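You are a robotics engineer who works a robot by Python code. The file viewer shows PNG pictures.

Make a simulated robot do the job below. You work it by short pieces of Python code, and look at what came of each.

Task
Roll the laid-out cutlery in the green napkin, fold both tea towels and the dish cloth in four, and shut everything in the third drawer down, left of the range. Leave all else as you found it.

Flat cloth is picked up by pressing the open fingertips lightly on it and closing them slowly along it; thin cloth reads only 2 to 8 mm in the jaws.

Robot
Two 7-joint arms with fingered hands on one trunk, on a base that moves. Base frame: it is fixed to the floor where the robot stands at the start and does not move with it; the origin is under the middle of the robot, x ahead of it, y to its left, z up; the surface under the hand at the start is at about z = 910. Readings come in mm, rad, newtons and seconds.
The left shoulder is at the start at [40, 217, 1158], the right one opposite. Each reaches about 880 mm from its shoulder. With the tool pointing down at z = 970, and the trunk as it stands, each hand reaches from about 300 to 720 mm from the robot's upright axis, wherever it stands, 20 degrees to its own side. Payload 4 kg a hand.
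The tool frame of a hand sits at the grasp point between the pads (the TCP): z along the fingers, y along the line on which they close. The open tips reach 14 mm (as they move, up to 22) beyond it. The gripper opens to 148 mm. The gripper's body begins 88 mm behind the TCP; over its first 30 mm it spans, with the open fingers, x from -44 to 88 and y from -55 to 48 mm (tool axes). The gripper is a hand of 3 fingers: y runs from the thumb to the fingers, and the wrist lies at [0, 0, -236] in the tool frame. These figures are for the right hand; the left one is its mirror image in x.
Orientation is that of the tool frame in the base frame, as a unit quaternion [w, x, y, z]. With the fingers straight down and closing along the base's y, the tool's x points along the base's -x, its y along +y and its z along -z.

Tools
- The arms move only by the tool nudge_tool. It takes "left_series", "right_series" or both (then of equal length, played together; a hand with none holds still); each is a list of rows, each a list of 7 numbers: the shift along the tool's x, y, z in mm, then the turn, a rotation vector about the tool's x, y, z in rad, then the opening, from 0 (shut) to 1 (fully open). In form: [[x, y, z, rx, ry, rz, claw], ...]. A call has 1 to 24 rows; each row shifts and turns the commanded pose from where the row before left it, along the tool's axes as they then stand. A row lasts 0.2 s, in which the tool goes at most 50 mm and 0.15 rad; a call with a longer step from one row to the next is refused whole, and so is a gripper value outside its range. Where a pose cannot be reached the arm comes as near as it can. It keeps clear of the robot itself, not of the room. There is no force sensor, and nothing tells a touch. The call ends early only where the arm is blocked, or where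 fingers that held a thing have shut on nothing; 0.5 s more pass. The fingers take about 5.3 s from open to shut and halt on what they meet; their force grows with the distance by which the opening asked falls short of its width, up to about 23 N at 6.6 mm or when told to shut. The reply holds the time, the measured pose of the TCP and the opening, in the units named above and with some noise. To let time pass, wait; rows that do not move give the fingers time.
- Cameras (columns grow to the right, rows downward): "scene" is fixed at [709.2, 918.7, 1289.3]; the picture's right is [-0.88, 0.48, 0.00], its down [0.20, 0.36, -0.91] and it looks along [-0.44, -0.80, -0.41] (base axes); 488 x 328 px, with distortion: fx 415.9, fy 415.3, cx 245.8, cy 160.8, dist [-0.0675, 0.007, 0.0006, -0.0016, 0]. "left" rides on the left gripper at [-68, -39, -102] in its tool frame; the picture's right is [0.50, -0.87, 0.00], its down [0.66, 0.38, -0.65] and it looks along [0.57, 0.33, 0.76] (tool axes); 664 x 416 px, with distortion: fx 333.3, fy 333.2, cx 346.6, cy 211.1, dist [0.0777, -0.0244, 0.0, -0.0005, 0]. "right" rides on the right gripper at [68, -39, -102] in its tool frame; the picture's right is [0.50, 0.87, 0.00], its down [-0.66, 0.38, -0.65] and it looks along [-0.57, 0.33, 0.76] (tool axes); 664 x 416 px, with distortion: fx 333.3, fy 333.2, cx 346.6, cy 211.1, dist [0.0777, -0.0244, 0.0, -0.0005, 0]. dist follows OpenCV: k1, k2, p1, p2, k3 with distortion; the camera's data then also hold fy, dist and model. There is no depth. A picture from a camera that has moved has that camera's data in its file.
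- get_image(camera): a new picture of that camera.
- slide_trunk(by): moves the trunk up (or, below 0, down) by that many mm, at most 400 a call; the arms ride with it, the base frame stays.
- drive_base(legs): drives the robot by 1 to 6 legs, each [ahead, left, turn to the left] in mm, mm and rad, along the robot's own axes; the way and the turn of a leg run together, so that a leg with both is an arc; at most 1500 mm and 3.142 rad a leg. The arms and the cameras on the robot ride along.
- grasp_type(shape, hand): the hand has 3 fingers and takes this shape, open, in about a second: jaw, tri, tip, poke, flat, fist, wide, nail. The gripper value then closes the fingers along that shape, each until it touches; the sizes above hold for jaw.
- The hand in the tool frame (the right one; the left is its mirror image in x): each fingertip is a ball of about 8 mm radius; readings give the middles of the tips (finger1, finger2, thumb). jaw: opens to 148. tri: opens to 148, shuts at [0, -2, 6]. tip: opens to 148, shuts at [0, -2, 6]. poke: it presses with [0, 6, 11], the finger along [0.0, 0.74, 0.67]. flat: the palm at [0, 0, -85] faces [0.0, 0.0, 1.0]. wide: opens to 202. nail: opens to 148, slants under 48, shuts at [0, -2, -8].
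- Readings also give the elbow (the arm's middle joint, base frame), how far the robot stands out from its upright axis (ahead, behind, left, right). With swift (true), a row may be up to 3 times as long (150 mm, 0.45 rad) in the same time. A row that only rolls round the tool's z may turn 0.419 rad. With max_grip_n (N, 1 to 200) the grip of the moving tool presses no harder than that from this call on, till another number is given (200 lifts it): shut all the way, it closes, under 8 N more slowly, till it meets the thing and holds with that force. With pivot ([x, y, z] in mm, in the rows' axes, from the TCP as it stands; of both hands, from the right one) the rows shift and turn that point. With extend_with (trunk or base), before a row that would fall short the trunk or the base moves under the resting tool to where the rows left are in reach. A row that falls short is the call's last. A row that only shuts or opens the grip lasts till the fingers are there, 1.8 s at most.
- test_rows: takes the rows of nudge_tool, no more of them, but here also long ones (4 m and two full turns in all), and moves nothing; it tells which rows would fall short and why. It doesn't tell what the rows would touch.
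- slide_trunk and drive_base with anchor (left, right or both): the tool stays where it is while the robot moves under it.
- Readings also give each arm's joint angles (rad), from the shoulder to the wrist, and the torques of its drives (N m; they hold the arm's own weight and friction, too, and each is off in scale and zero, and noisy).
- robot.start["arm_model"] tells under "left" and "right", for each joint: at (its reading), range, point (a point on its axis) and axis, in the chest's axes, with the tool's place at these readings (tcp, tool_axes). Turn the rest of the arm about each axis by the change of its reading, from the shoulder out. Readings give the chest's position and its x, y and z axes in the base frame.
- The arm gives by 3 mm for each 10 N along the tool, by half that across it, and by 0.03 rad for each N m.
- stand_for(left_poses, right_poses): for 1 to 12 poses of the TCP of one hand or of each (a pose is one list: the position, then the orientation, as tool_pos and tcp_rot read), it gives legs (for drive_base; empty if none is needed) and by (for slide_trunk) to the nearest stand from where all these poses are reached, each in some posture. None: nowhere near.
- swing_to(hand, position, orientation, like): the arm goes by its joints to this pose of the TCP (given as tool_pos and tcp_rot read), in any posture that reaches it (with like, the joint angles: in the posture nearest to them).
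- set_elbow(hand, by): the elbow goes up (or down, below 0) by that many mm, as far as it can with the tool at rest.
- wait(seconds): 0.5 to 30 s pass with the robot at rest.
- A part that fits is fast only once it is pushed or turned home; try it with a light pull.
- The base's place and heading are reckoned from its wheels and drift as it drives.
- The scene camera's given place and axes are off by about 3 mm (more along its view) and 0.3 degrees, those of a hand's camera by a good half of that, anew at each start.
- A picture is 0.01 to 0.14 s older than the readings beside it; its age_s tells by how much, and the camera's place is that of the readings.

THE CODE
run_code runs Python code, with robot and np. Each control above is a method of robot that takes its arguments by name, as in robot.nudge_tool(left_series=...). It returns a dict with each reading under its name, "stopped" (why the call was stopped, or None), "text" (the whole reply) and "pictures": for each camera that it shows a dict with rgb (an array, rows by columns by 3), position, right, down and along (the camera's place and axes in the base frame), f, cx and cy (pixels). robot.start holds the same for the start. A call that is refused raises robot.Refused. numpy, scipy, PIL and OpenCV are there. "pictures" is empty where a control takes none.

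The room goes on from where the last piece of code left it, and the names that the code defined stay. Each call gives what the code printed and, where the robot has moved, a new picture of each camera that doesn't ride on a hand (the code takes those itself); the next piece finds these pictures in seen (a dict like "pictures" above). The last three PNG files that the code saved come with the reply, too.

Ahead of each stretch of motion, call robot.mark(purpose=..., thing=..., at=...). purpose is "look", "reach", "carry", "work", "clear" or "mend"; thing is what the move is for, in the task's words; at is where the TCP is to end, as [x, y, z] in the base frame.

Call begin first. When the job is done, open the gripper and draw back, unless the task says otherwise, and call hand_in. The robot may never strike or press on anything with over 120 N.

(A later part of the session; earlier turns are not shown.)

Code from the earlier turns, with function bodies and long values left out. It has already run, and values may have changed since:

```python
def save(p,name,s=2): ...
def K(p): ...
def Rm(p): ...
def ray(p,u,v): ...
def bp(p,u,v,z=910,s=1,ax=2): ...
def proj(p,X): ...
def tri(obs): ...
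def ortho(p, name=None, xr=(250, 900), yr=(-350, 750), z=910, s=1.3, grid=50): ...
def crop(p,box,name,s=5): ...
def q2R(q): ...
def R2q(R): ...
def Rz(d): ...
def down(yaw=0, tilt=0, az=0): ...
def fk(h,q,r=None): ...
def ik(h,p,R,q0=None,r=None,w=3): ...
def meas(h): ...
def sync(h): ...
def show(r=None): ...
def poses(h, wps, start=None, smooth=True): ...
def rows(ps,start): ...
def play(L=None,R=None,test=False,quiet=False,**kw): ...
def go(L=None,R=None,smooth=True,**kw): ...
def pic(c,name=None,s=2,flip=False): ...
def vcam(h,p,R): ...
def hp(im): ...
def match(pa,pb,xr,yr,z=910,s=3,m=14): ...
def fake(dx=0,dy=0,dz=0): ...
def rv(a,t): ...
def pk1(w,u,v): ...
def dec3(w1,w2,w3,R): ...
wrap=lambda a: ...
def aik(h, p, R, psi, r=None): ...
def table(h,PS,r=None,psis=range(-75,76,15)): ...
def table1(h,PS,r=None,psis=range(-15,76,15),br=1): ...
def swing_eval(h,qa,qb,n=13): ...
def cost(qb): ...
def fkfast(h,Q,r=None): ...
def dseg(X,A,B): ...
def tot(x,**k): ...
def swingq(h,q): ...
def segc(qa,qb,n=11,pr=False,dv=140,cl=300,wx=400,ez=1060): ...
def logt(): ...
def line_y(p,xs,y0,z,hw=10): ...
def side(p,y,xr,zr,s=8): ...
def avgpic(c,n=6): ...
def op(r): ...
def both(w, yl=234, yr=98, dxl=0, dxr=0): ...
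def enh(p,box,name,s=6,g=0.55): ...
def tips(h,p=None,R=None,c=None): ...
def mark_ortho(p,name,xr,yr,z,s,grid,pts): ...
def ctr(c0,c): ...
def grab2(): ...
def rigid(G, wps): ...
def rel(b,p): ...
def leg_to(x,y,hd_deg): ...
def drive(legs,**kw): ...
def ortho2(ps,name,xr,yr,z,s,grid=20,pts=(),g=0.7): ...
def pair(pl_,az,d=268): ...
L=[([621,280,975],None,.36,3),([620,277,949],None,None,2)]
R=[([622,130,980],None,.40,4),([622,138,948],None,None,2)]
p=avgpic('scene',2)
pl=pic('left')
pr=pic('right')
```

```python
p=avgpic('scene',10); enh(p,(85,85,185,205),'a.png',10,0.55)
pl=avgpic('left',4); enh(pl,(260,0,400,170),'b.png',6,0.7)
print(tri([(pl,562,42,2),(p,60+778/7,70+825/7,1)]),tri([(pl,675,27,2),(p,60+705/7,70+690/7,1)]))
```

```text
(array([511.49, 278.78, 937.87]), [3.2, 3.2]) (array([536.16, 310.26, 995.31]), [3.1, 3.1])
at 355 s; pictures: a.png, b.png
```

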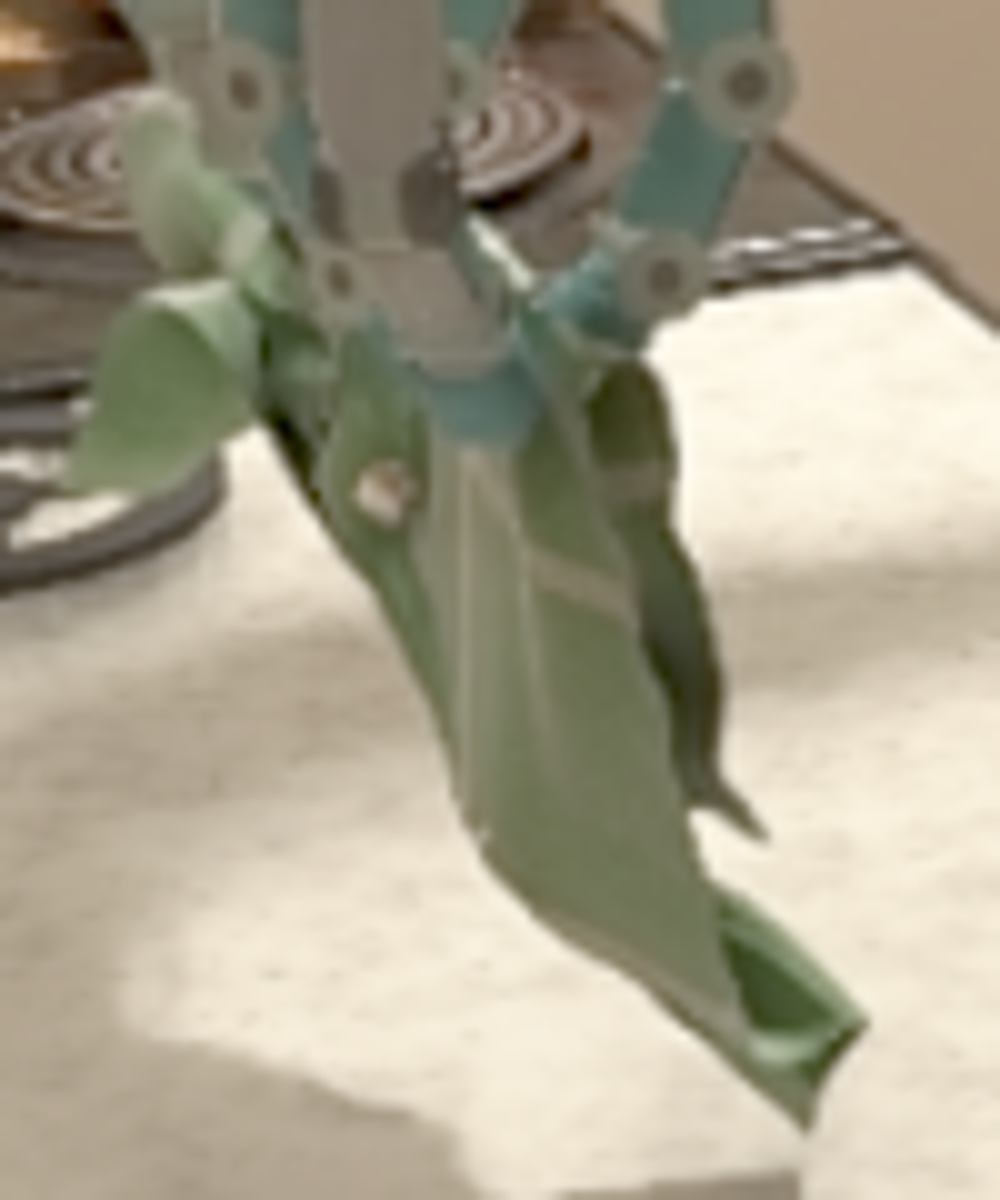

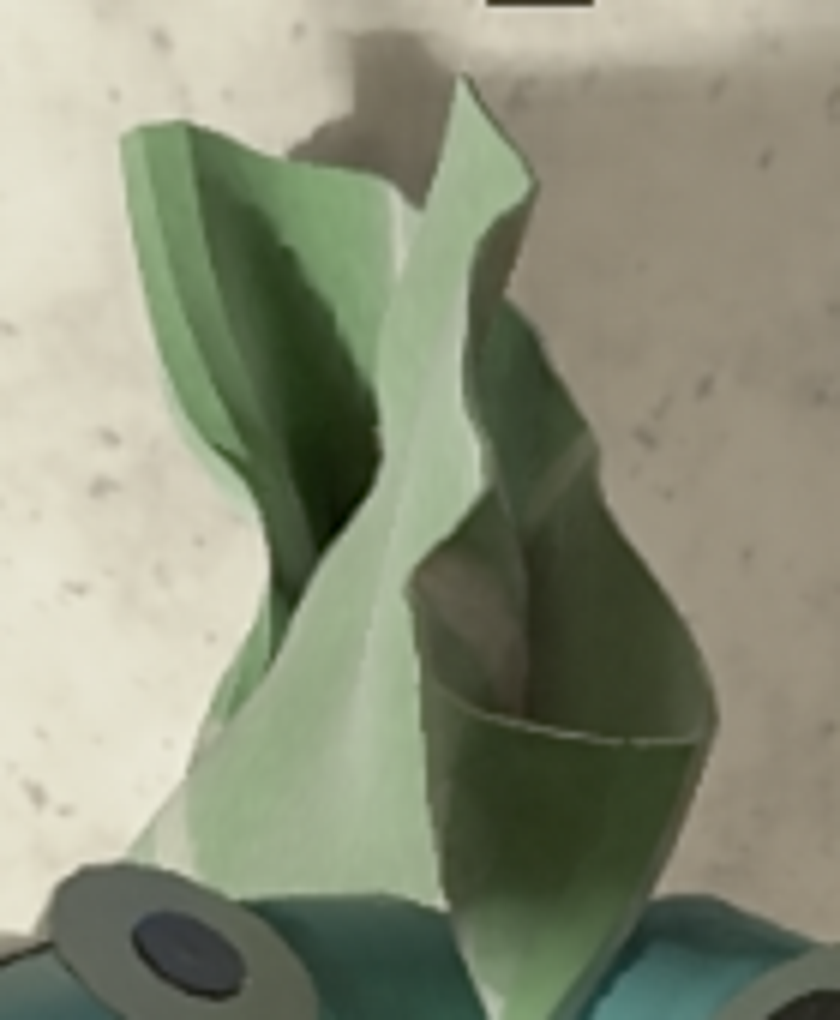

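```python
go(L=[([560,235,1040],None,None,3),([560,235,1030],None,.25,7),([555,330,1040],down(150,15,-90),.4,4),([540,400,1030],down(150,40,-90),.4,4)],
   R=[([555,140,1100],None,None,3),([550,145,1110],None,None,7),(None,None,None,8)])
p=avgpic('scene',6); enh(p,(60,60,220,240),'a.png',7,0.6); pl=pic('left'); pr=pic('right')
```

```text
L [ 539.9  399.8 1031.2] err [-0.1 -0.2  1.2] [ 0.1 -0.2 -0. ] w 59.0 q [ 1.74  0.9  -1.65  1.51 -1.31  1.47  1.14] elb [288.0, 683.0, 1196.0]
R [ 550.1  145.3 1109.5] err [ 0.1  0.3 -0.5] [-0.2 -0.3 -0.1] w 11.5 q [ 2.06  0.23 -1.81  1.25 -1.74  1.97  1.38] elb [365.9, -71.0, 1322.0]
t 360.1 stopped None base [3.4, 197.2, 0.006] chest [8.2, 198.9, 1156.5]
at 360 s; pictures: scene, a.png, left.png, right.png
```

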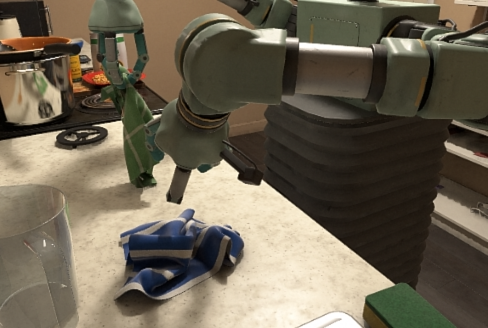

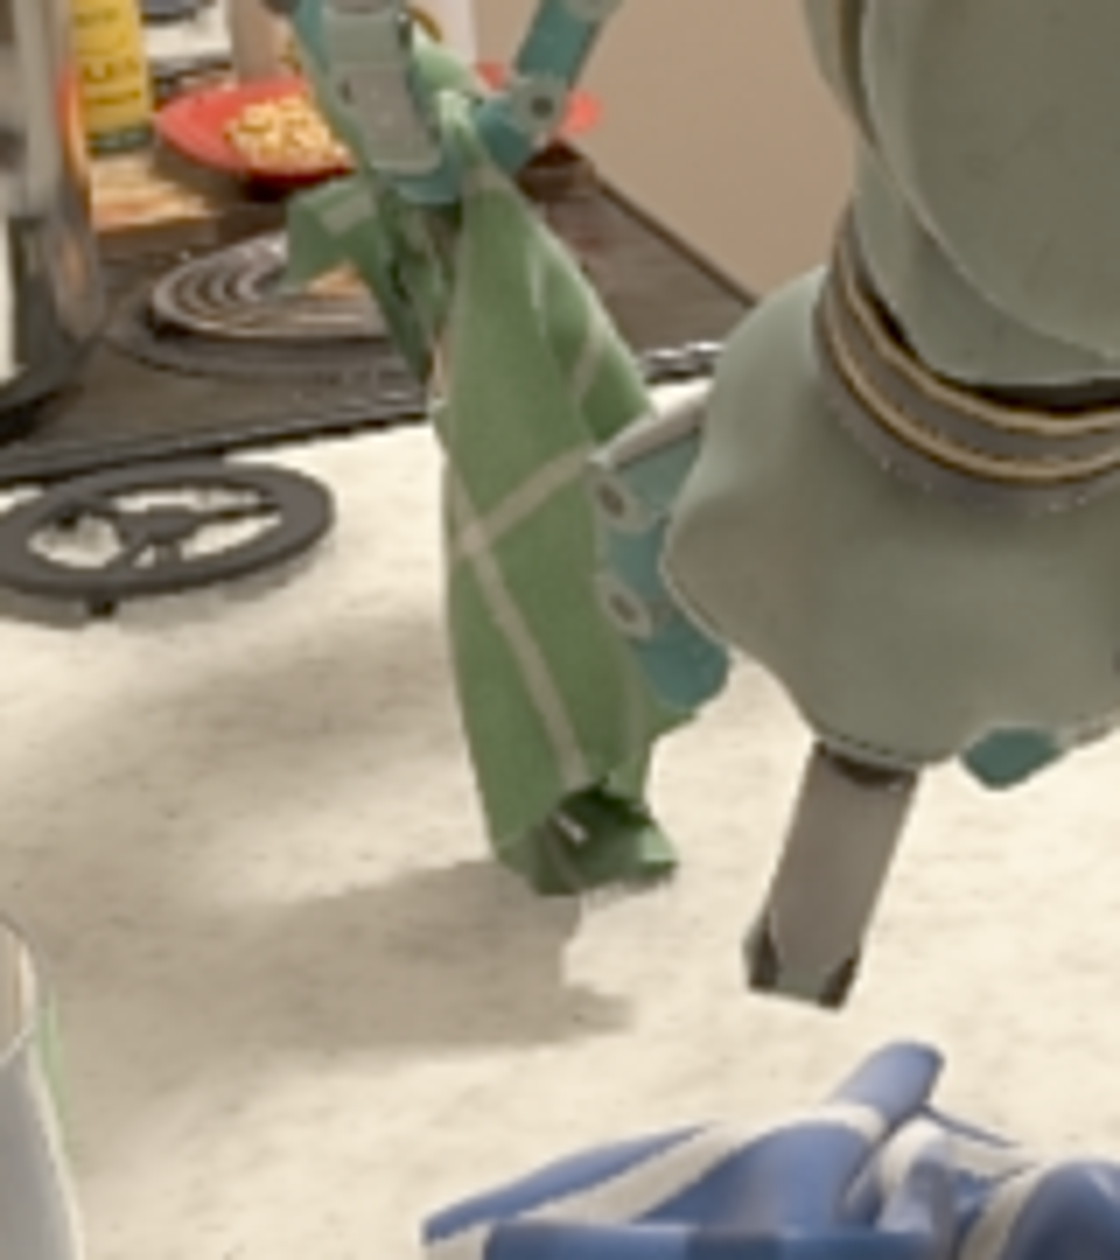

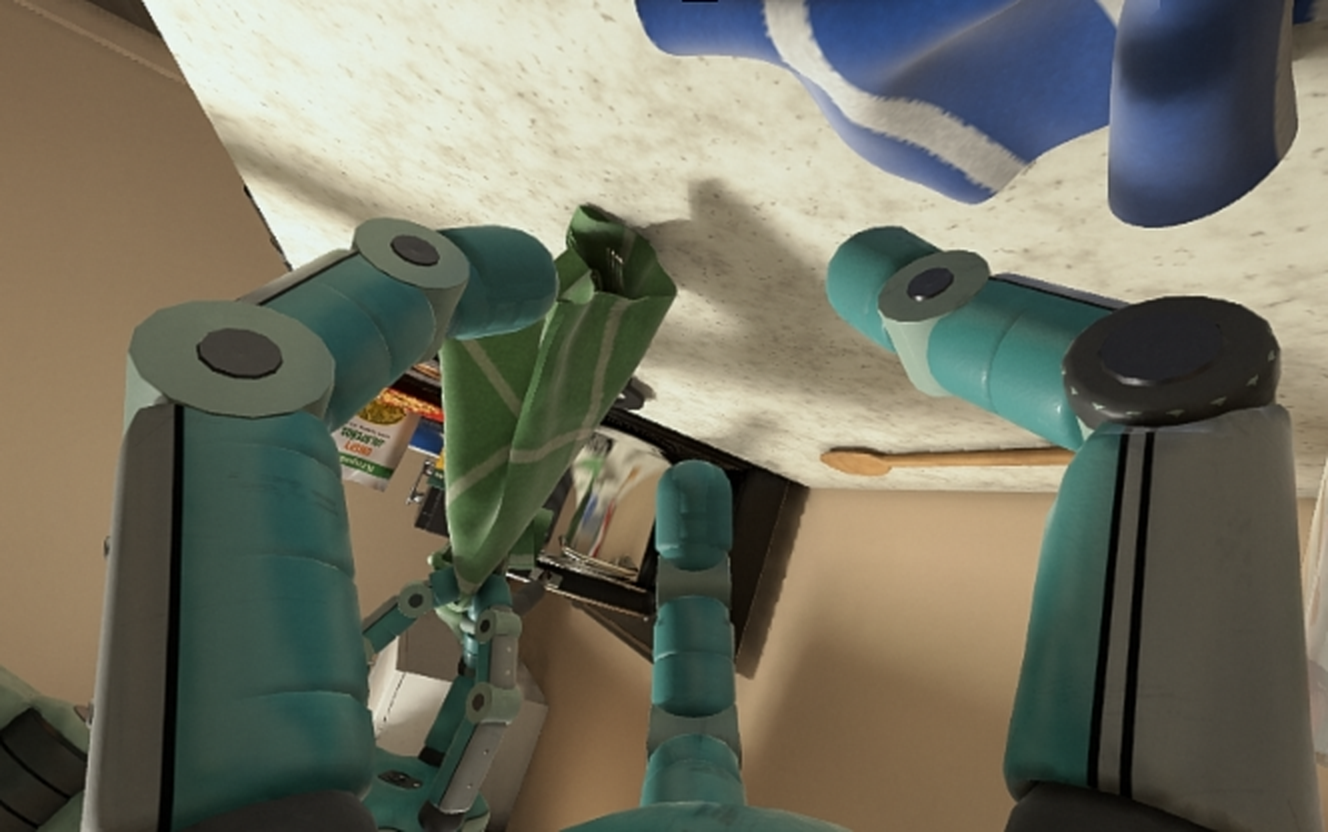

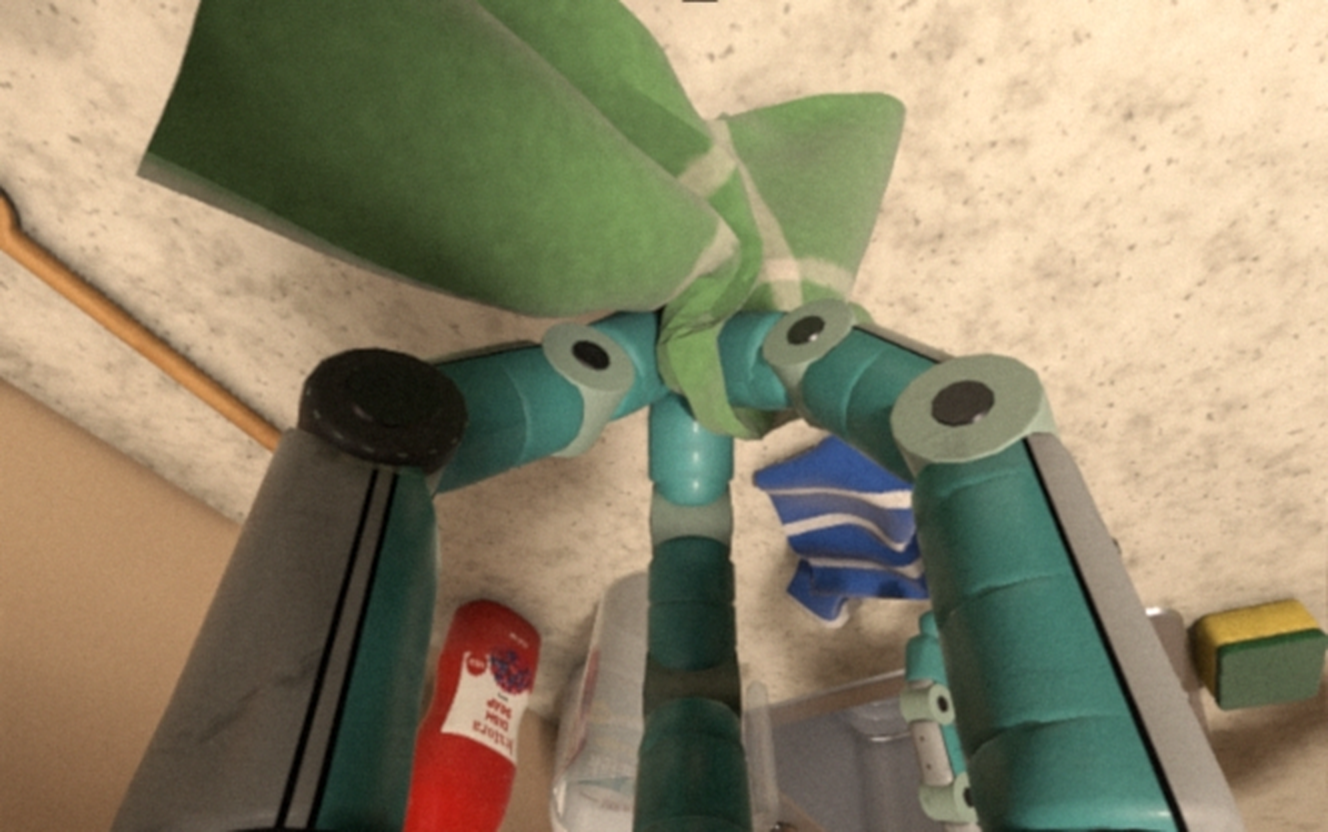

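```python
pl=avgpic('left',4); enh(pl,(260,85,360,175),'b.png',10,0.5)
go(R=[([550,135,1150],None,None,4)])
p=avgpic('scene',4); enh(p,(100,60,200,200),'c.png',8,0.55); pl=avgpic('left',4); enh(pl,(210,75,360,315),'a.png',5,0.55)
```

```text
L [ 539.5  400.2 1030.5] err [-0.5  0.2  0.5] [ 0.1 -0.2 -0. ] w 59.0 q [ 1.74  0.9  -1.65  1.51 -1.31  1.47  1.14] elb [288.0, 683.0, 1196.0]
R [ 549.2  134.4 1149.4] err [-0.8 -0.6 -0.6] [-0.2 -0.3 -0.1] w 11.5 q [ 2.13  0.22 -1.83  1.18 -1.72  2.05  1.28] elb [354.0, -69.0, 1345.0]
t 362.1 stopped None base [3.4, 197.2, 0.006] chest [8.0, 199.0, 1156.5]
at 363 s; pictures: scene, b.png, c.png, a.png
```

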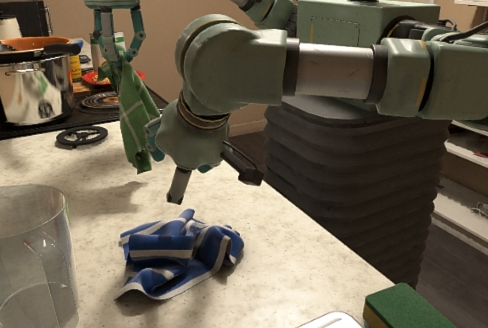

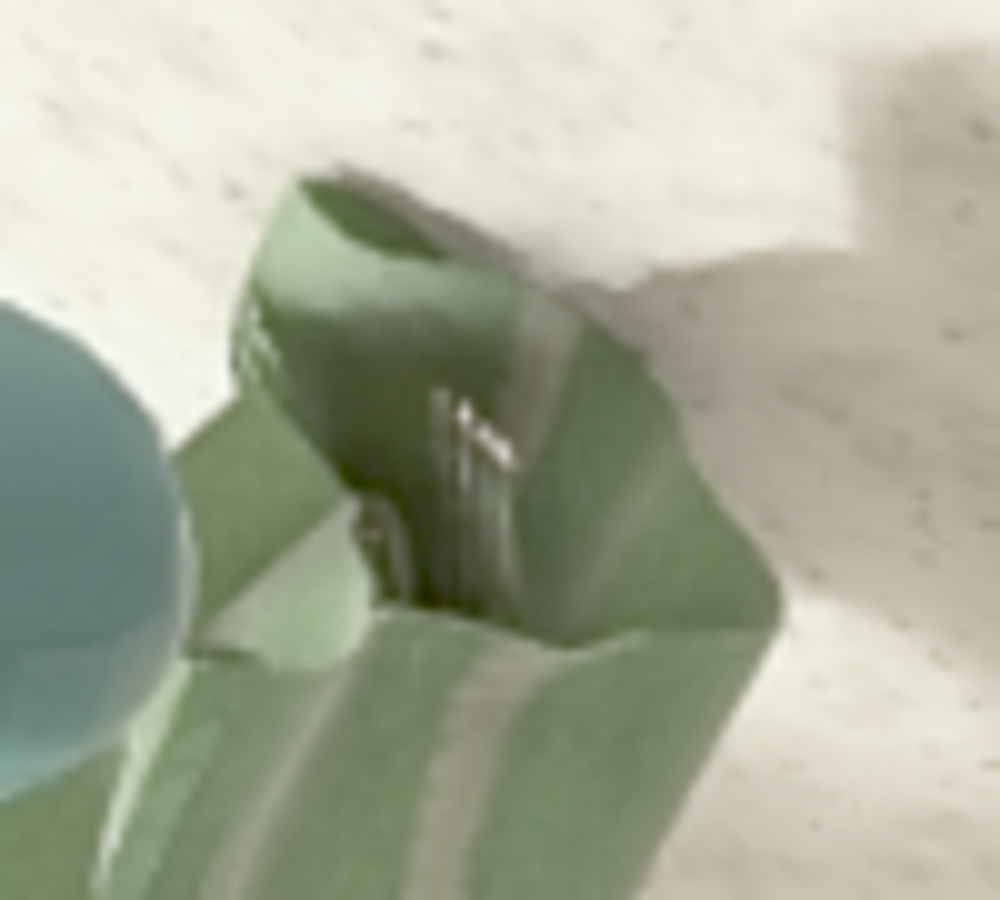

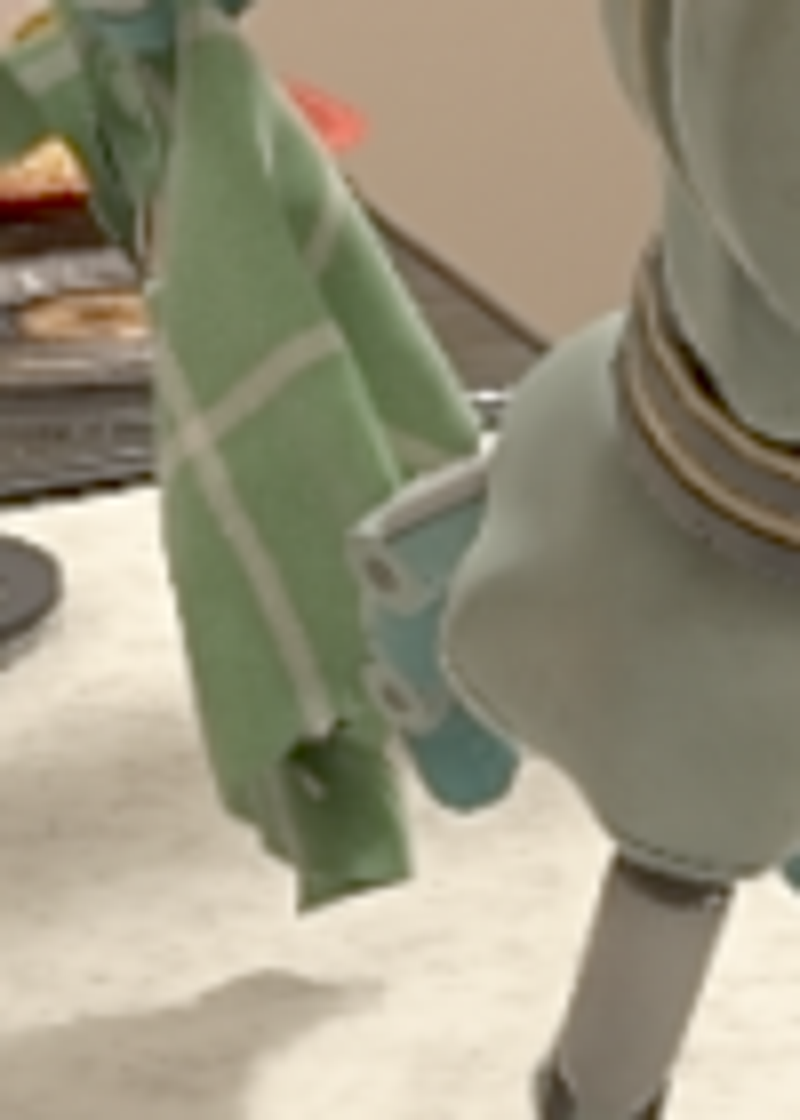

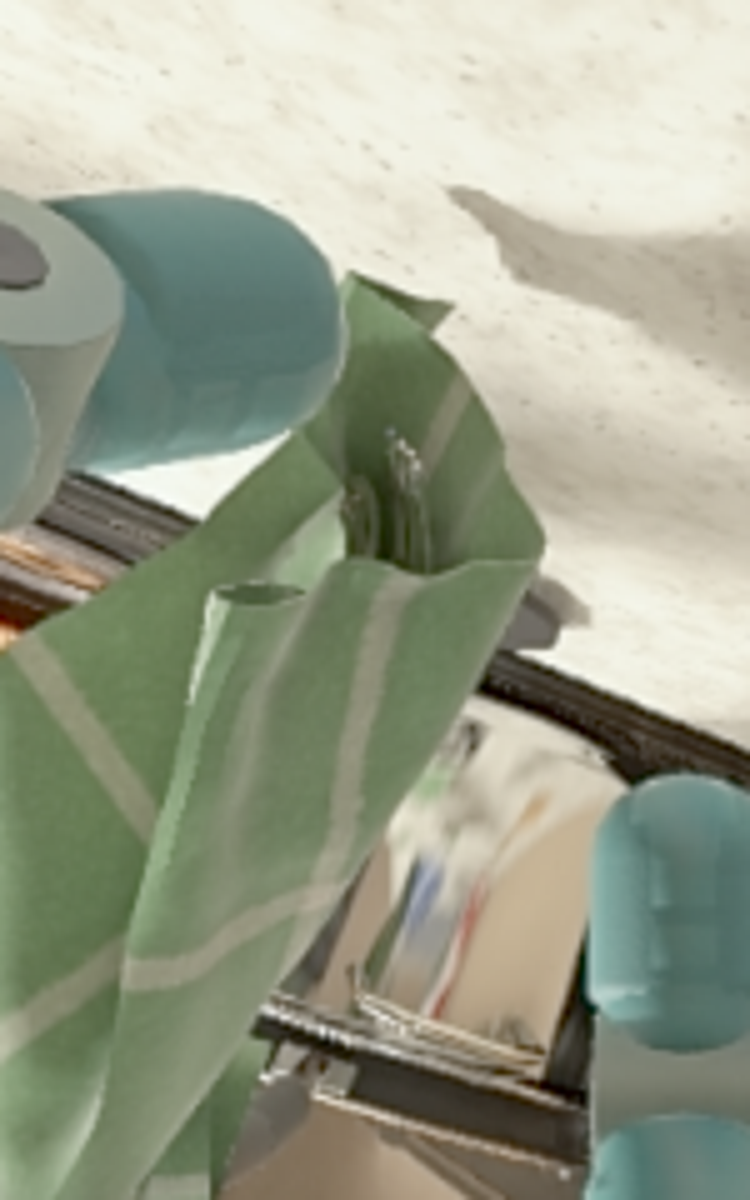

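```python
def sp(u,v): return (p,100+u/8,60+v/8,1)
def lp(u,v): return (pl,210+u/5,75+v/5,1)
for nm,a,b in [('corner far',sp(300,910),lp(455,303)),('corner near',sp(410,877),lp(350,272)),('tines',sp(315,790),lp(400,445)),('stripe end front',sp(325,735),lp(400,575)),('far fold',sp(225,805),lp(542,555)),('cross',sp(190,440),lp(325,895))]:
    X,e=tri([a,b]); print(nm,X.round(0),e)
```

```text
corner far [544. 188. 934.] [0.4, 0.4]
corner near [522. 206. 946.] [0.5, 0.5]
tines [542. 207. 973.] [0.6, 0.6]
stripe end front [ 546.  241. 1003.] [1.1, 1.1]
far fold [569. 236. 988.] [0.7, 0.7]
cross [ 560.  199. 1058.] [1.8, 1.8]
at 363 s; pictures: none, as the robot has not moved
```

```python
Rl=down(140,65,-40); ax=Rl[:,2]; tgt=np.array([531,197,951+50.])
L=[([470,330,1045],down(146,50,-65),.34,4),(tgt-60*ax,Rl,.32,5)]
R=[([550,135,1200],None,None,6)]
r=go(L=L,R=R,test=True)
if 'every row' in r['text']:
    go(L=L,R=R)
    p=avgpic('scene',4); enh(p,(90,20,230,200),'c.png',6,0.6); pl=avgpic('left',3); enh(pl,(0,0,664,416),'a.png',2,0.7)
```

```text
left rows 9 max step 31.7 0.108
right rows 9 max step 8.3 0.0
left hand would fall short: row 9 (row 9: joint 5 at its end (1 is at the shoulder); short by 16.0 mm and 0.07 rad; another posture of the arm reaches the last pose; with extend_with the robot looks for a place from which the rows are in reach)
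left fingertips at the last pose, as now bent (base frame): [[471.0, 223.0, 994.0], [492.0, 205.0, 1054.0], [518.0, 257.0, 1024.0]]
right fingertips at the last pose, as now bent (base frame): [[541.0, 134.0, 1195.0], [555.0, 142.0, 1195.0], [555.0, 125.0, 1195.0]]
at 363 s; pictures: scene
```

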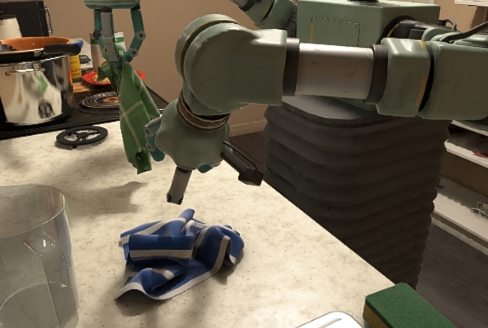

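```python
am=robot.start['arm_model']
for h in ('left','right'):
    d=am[h]; print(h, d.keys() if isinstance(d,dict) else type(d))
    try: print([np.round(j['range'],2).tolist() for j in d['joints']])
    except Exception as e: print(d)
for t,az in ((55,-50),(60,-55),(65,-60),(55,-40)):
    Rl=down(180+az,t,az); ax=Rl[:,2]
    print(t,az); go(L=[([490,330,1045],down(165+az/2,45,(az-90)/2),.34,4),(tgt-60*ax,Rl,.32,5),(tgt,Rl,.32,3)],test=True)
```

```text
left dict_keys(['at', 'range', 'point', 'axis', 'slides', 'tcp', 'tool_axes'])
{'at': [1.66923, -0.02164, 1.16099, 1.87955, 0.35919, 2.50088, 1.80868], 'range': [[-1.15192, 2.96706], [-0.40143, 2.56563], [-2.56563, 2.56563], [0.03491, 2.51327], [-2.86234, 2.86234], [-2.86234, 2.86234], [-3.00197, 3.00197]], 'point': [[34.8, 145.0, 1.2], [34.8, 215.2, 1.2], [143.7, 212.8, 12.5], [397.3, 234.8, 50.8], [397.0, 320.7, 88.4], [336.1, 486.9, 154.4], [336.6, 487.0, 99.4]], 'axis': [[0.0, -1.0, -0.0012], [-0.1027, -0.0012, 0.9947], [-0.9945, 0.0218, -0.1027], [-0.1028, -0.3995, 0.9109], [0.3223, -0.8798, -0.3494], [-0.2086, -0.8423, 0.4969], [-0.0091, -0.0016, 1.0]], 'slides': [False, False, False, False, False, False, False], 'tcp': [338.3, 487.3, -81.3], 'tool_axes': [[-1.0, 0.0, -0.0091], [0.0, 1.0, 0.0016], [0.0091, 0.0016, -1.0]]}
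right dict_keys(['at', 'range', 'point', 'axis', 'slides', 'tcp', 'tool_axes'])
{'at': [2.04832, 0.1206, -1.44042, 1.68599, -1.7853, 2.08131, 2.49006], 'range': [[-1.15192, 2.96706], [-0.40143, 2.56563], [-2.56563, 2.56563], [0.03491, 2.51327], [-2.86234, 2.86234], [-2.86234, 2.86234], [-3.00197, 3.00197]], 'point': [[34.8, -147.8, 0.8], [34.8, -217.9, 0.7], [131.1, -231.2, 51.1], [357.4, -232.5, 173.9], [378.8, -144.6, 198.7], [368.3, 42.7, 220.9], [368.8, 42.8, 165.9]], 'axis': [[0.0, -1.0, -0.0012], [0.4636, 0.0011, -0.886], [0.8796, -0.1208, 0.4601], [-0.4736, -0.1301, 0.8711], [-0.0559, 0.9915, 0.1176], [-0.6844, 0.5258, -0.5052], [0.0088, 0.002, -1.0]], 'slides': [False, False, False, False, False, False, False], 'tcp': [370.3, 43.2, -14.7], 'tool_axes': [[-1.0, -0.0005, -0.0088], [-0.0005, 1.0, 0.002], [0.0088, 0.002, -1.0]]}
55 -50
left rows 12 max step 25.7 0.091
every row is in reach
left fingertips at the last pose, as now bent (base frame): [[507.0, 195.0, 971.0], [532.0, 166.0, 1025.0], [563.0, 218.0, 998.0]]
60 -55
left rows 12 max step 26.1 0.097
every row is in reach
left fingertips at the last pose, as now bent (base frame): [[509.0, 195.0, 970.0], [528.0, 168.0, 1027.0], [565.0, 214.0, 999.0]]
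65 -60
left rows 12 max step 26.4 0.11
every row is in reach
left fingertips at the last pose, as now bent (base frame): [[510.0, 195.0, 969.0], [524.0, 171.0, 1029.0], [567.0, 211.0, 999.0]]
55 -40
left rows 12 max step 25.3 0.091
every row is in reach
left fingertips at the last pose, as now bent (base frame): [[508.0, 191.0, 971.0], [537.0, 167.0, 1025.0], [559.0, 223.0, 998.0]]
at 363 s; pictures: scene
```

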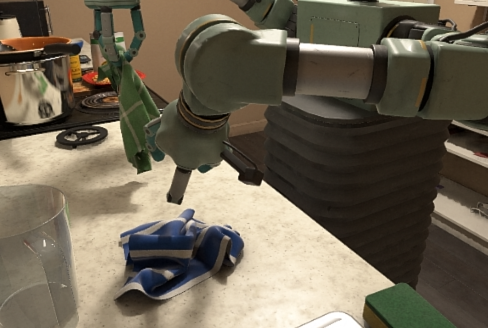

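```python
Rl=down(130,60,-50); ax=Rl[:,2]
L=[([500,330,1045],down(140,47,-70),.34,4),(tgt-60*ax,Rl,.32,5)]
R=[([550,135,1200],None,None,6)]
r=go(L=L,R=R,test=True)
if 'every row' in r['text']:
    go(L=L,R=R)
    p=avgpic('scene',4); enh(p,(90,20,230,200),'c.png',6,0.6); pl=avgpic('left',3); enh(pl,(0,0,664,416),'a.png',2,0.7)
```

```text
left rows 9 max step 23.0 0.095
right rows 9 max step 8.3 0.0
every row is in reach
left fingertips at the last pose, as now bent (base frame): [[476.0, 233.0, 1000.0], [497.0, 208.0, 1057.0], [530.0, 257.0, 1029.0]]
right fingertips at the last pose, as now bent (base frame): [[541.0, 134.0, 1195.0], [555.0, 142.0, 1195.0], [555.0, 125.0, 1195.0]]
L [ 496.9  237.1 1032.3] err [-0.7  0.3  1.3] [-0.1 -0.   0.1] w 48.0 q [ 1.61  0.84 -1.62  2.33 -2.62  0.89  2.33] elb [307.0, 667.0, 1160.9]
R [ 549.7  134.2 1199.3] err [-0.3 -0.8 -0.7] [-0.2 -0.3  0. ] w 11.5 q [ 2.23  0.15 -1.89  1.   -1.7   2.19  1.09] elb [339.0, -45.0, 1368.0]
t 365.5 stopped None base [3.4, 197.2, 0.006] chest [7.7, 198.5, 1152.2]
at 366 s; pictures: scene, c.png, a.png
```

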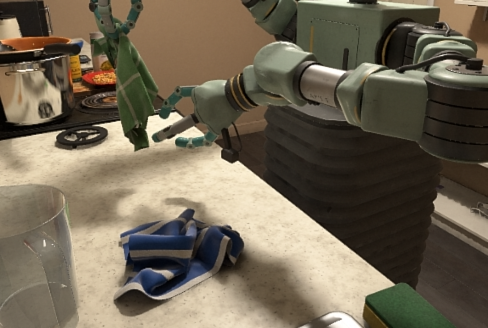

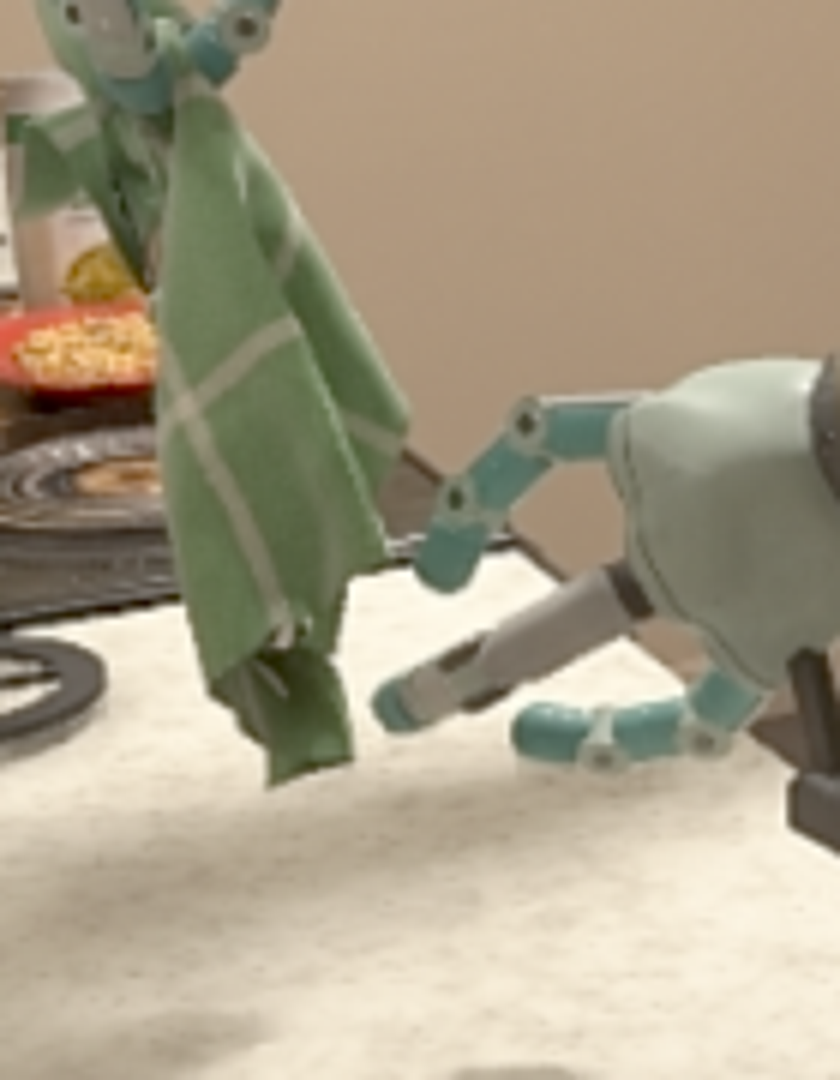

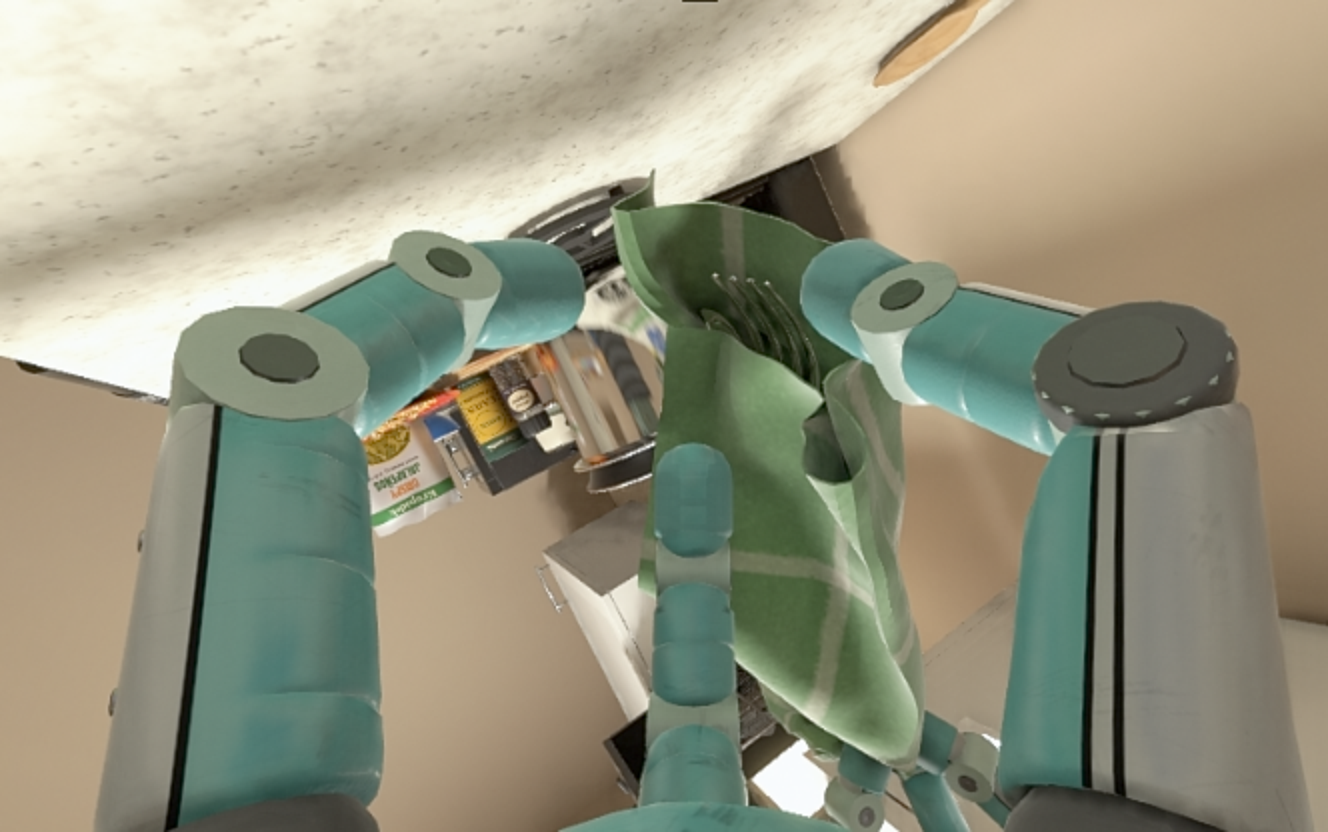

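```python
a=bp(pl,1018,585,950,2,ax=0); b=bp(pl,1320,622,950,2,ax=0); print(a.round(0),b.round(0))
print(bp(pl,925,665,a[2],2).round(0))
def sp(u,v): return (p,90+u/6,20+v/6,1)
for nm,a_,b_ in [('corner',sp(268,787),(pl,654,172,2)),('hemfold',sp(352,762),(pl,613,210,2)),('tail corner',sp(385,560),(pl,668,325,2)),('tines',sp(280,690),(pl,735,277,2))]:
    X,e=tri([a_,b_]); print(nm,X.round(0),e)
enh(pl,(440,270,664,416),'a.png',6,0.8)
```

```text
[ 950. -245. 1443.] [ 950.   35. 1419.]
[ 791. -237. 1443.]
corner [541. 174. 977.] [0.3, 0.3]
hemfold [518. 190. 986.] [0.2, 0.2]
tail corner [ 508.  194. 1035.] [17.4, 17.4]
tines [ 539.  195. 1016.] [0.4, 0.4]
at 366 s; pictures: a.png
```

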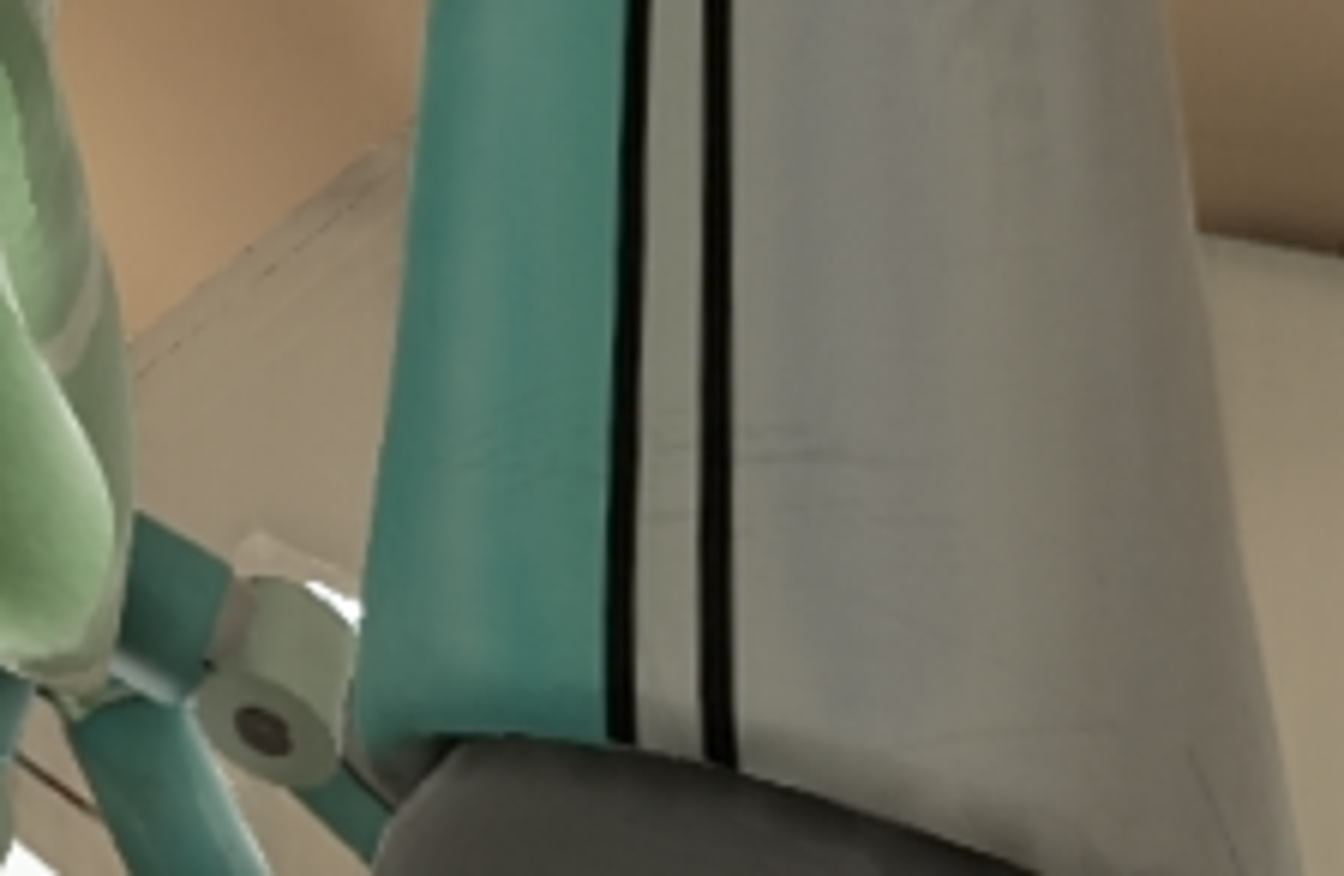

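```python
tgt=np.array([527,184,993.])
go(L=[(tgt-25*ax,None,None,2),(tgt,None,None,2)],quiet=True)
go(L=[(None,None,.02,8),(None,None,0,1)],max_grip_n=12)
p=avgpic('scene',3); enh(p,(90,20,230,200),'c.png',5,0.6); pl=pic('left')
```

```text
L [525.9 184.3 993.7] err [-1.1  0.3  0.7] [-0.1  0.  -0. ] w 14.4 q [ 1.5   0.66 -1.62  2.19 -2.76  0.91  2.37] elb [347.0, 616.0, 1129.0]
R [ 549.8  133.7 1199. ] err [-0.2 -1.3 -1. ] [-0.2 -0.3 -0.1] w 11.5 q [ 2.23  0.15 -1.89  1.   -1.7   2.19  1.09] elb [339.0, -45.0, 1368.0]
t 370.6 stopped None base [3.4, 197.2, 0.006] chest [7.9, 198.2, 1152.2]
at 371 s; pictures: scene, c.png, left.png
```

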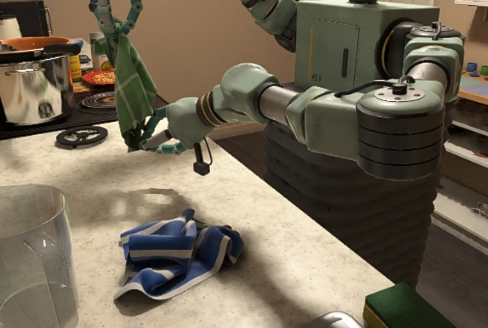

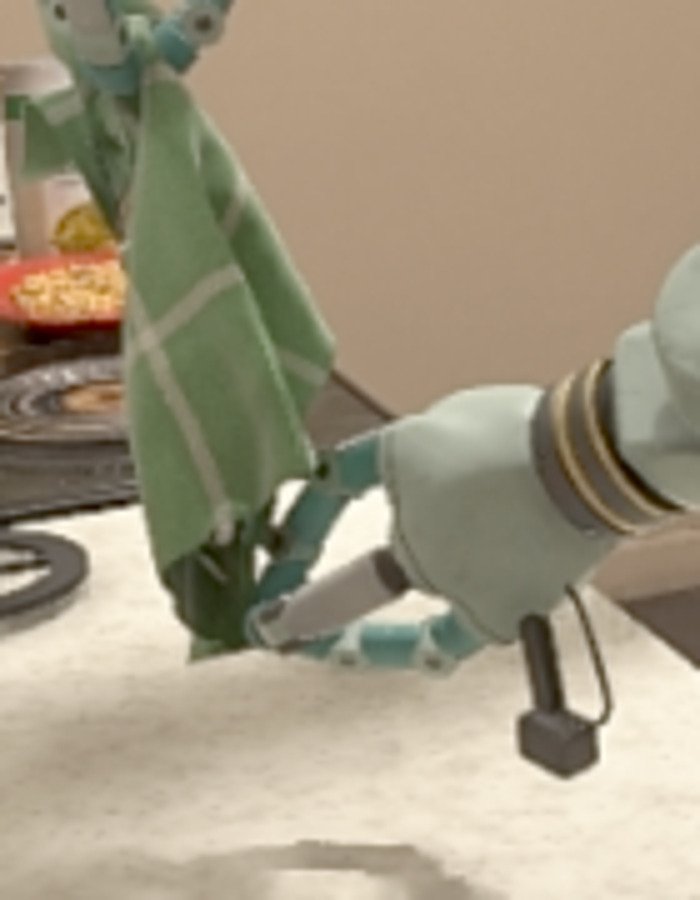

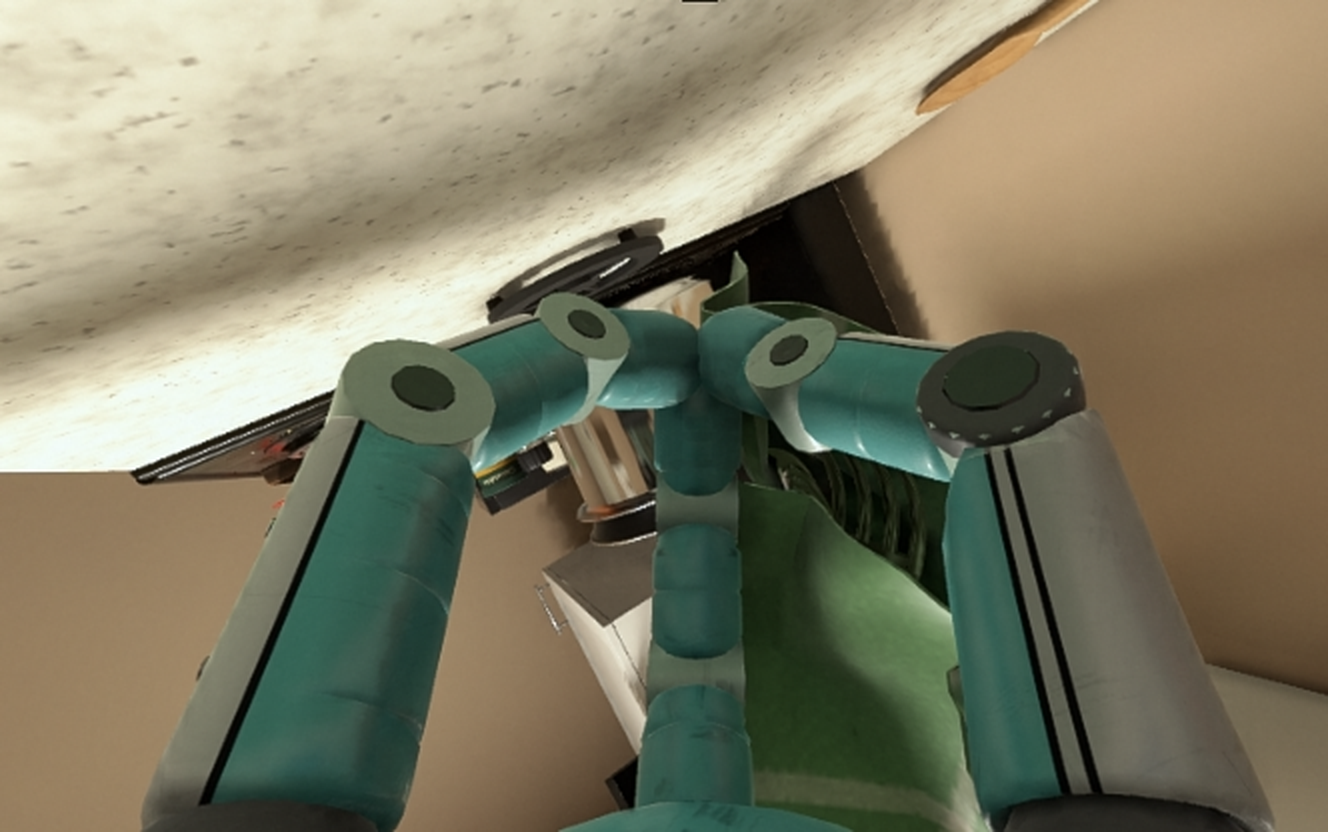

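```python
L=[([500,180,995],down(130,55,-52),None,3),([440,165,1010],down(125,42,-60),None,4),([395,150,1060],down(120,32,-65),None,4)]
R=[([540,150,1180],down(5),None,3),([535,165,1150],down(-27),None,4),([540,180,1125],down(-55),None,4)]
r=go(L=L,R=R,test=True)
if 'every row' in r['text']:
    go(L=L,R=R)
    p=avgpic('scene',4); enh(p,(60,20,280,220),'c.png',5,0.6); pl=avgpic('left',2); enh(pl,(0,0,664,416),'a.png',2,0.7); pr=pic('right')
```

```text
left rows 11 max step 19.4 0.063
right rows 11 max step 9.3 0.145
every row is in reach
left fingertips at the last pose, as now bent (base frame): [[390.0, 152.0, 1056.0], [396.0, 144.0, 1062.0], [403.0, 154.0, 1058.0]]
right fingertips at the last pose, as now bent (base frame): [[538.0, 188.0, 1120.0], [548.0, 175.0, 1120.0], [531.0, 173.0, 1120.0]]
STOP time: 372.6
left_tool_pos: [448.0, 167.2, 1007.6]
left_tcp_rot: [0.194, 0.824, -0.424, 0.321]
left_grip_width: 0.0
left_shape: jaw
left_fingertips: [[-7.2, 3.3, 6.3], [6.1, 5.0, 6.8], [0.0, -8.1, 7.4]]
left_joint angles: [1.742, 0.562, -1.676, 2.276, -2.347, 1.068, 2.265]
left_joint torques: [18.14, 0.22, 8.67, -0.59, -0.49, -0.43, 0.14]
left_elbow: [362.0, 584.0, 1205.0]
right_tool_pos: [534.9, 161.0, 1153.0]
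right_tcp_rot: [0.002, 0.191, 0.982, 0.0]
right_grip_width: 11.5
right_shape: jaw
right_fingertips: [[7.9, 4.4, 3.8], [-8.3, 4.0, 4.4], [0.1, -11.1, 4.3]]
right_joint angles: [2.135, 0.178, -1.778, 1.183, -1.738, 2.084, 2.231]
right_joint torques: [18.53, 1.72, 4.96, -2.92, -0.13, 0.12, -0.01]
right_elbow: [355.0, -53.0, 1342.0]
left joints allow a turn about the tool's z of: [6.283, -1.571]
right joints allow a turn about the tool's z of: [0.873, -5.236]
trunk travel left (down, up): [-323.0, 182.0]
robot x, y, heading: [3.4, 197.2, 0.006]
stands out: [590.0, 280.0, 450.0, 330.0]
chest position: [7.9, 197.9, 1152.1]
chest axes: [[1.0, 0.0036, -0.0049], [-0.0036, 1.0, -0.0004], [0.0049, 0.0004, 1.0]]
stopped in row 7 (left hand): the held thing left the tool; the commanded pose is now the measured one
L [ 448.   167.2 1007.6] err [ 53.   17.2 -52.4] [-10.3  -6.3   5.7] w 0.0 q [ 1.74  0.56 -1.68  2.28 -2.35  1.07  2.27] elb [362.0, 584.0, 1205.0]
R [ 534.9  161.  1153. ] err [ -5.1 -19.   28. ] [-0.1 -0.2 33. ] w 11.5 q [ 2.13  0.18 -1.78  1.18 -1.74  2.08  2.23] elb [355.0, -53.0, 1342.0]
t 372.6 stopped stopped in row 7 (left hand): the held thing left the tool; the commanded pose is now the measured one base [3.4, 197.2, 0.006] chest [7.9, 197.9, 1152.1]
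at 375 s; pictures: scene, c.png, a.png, right.png
```

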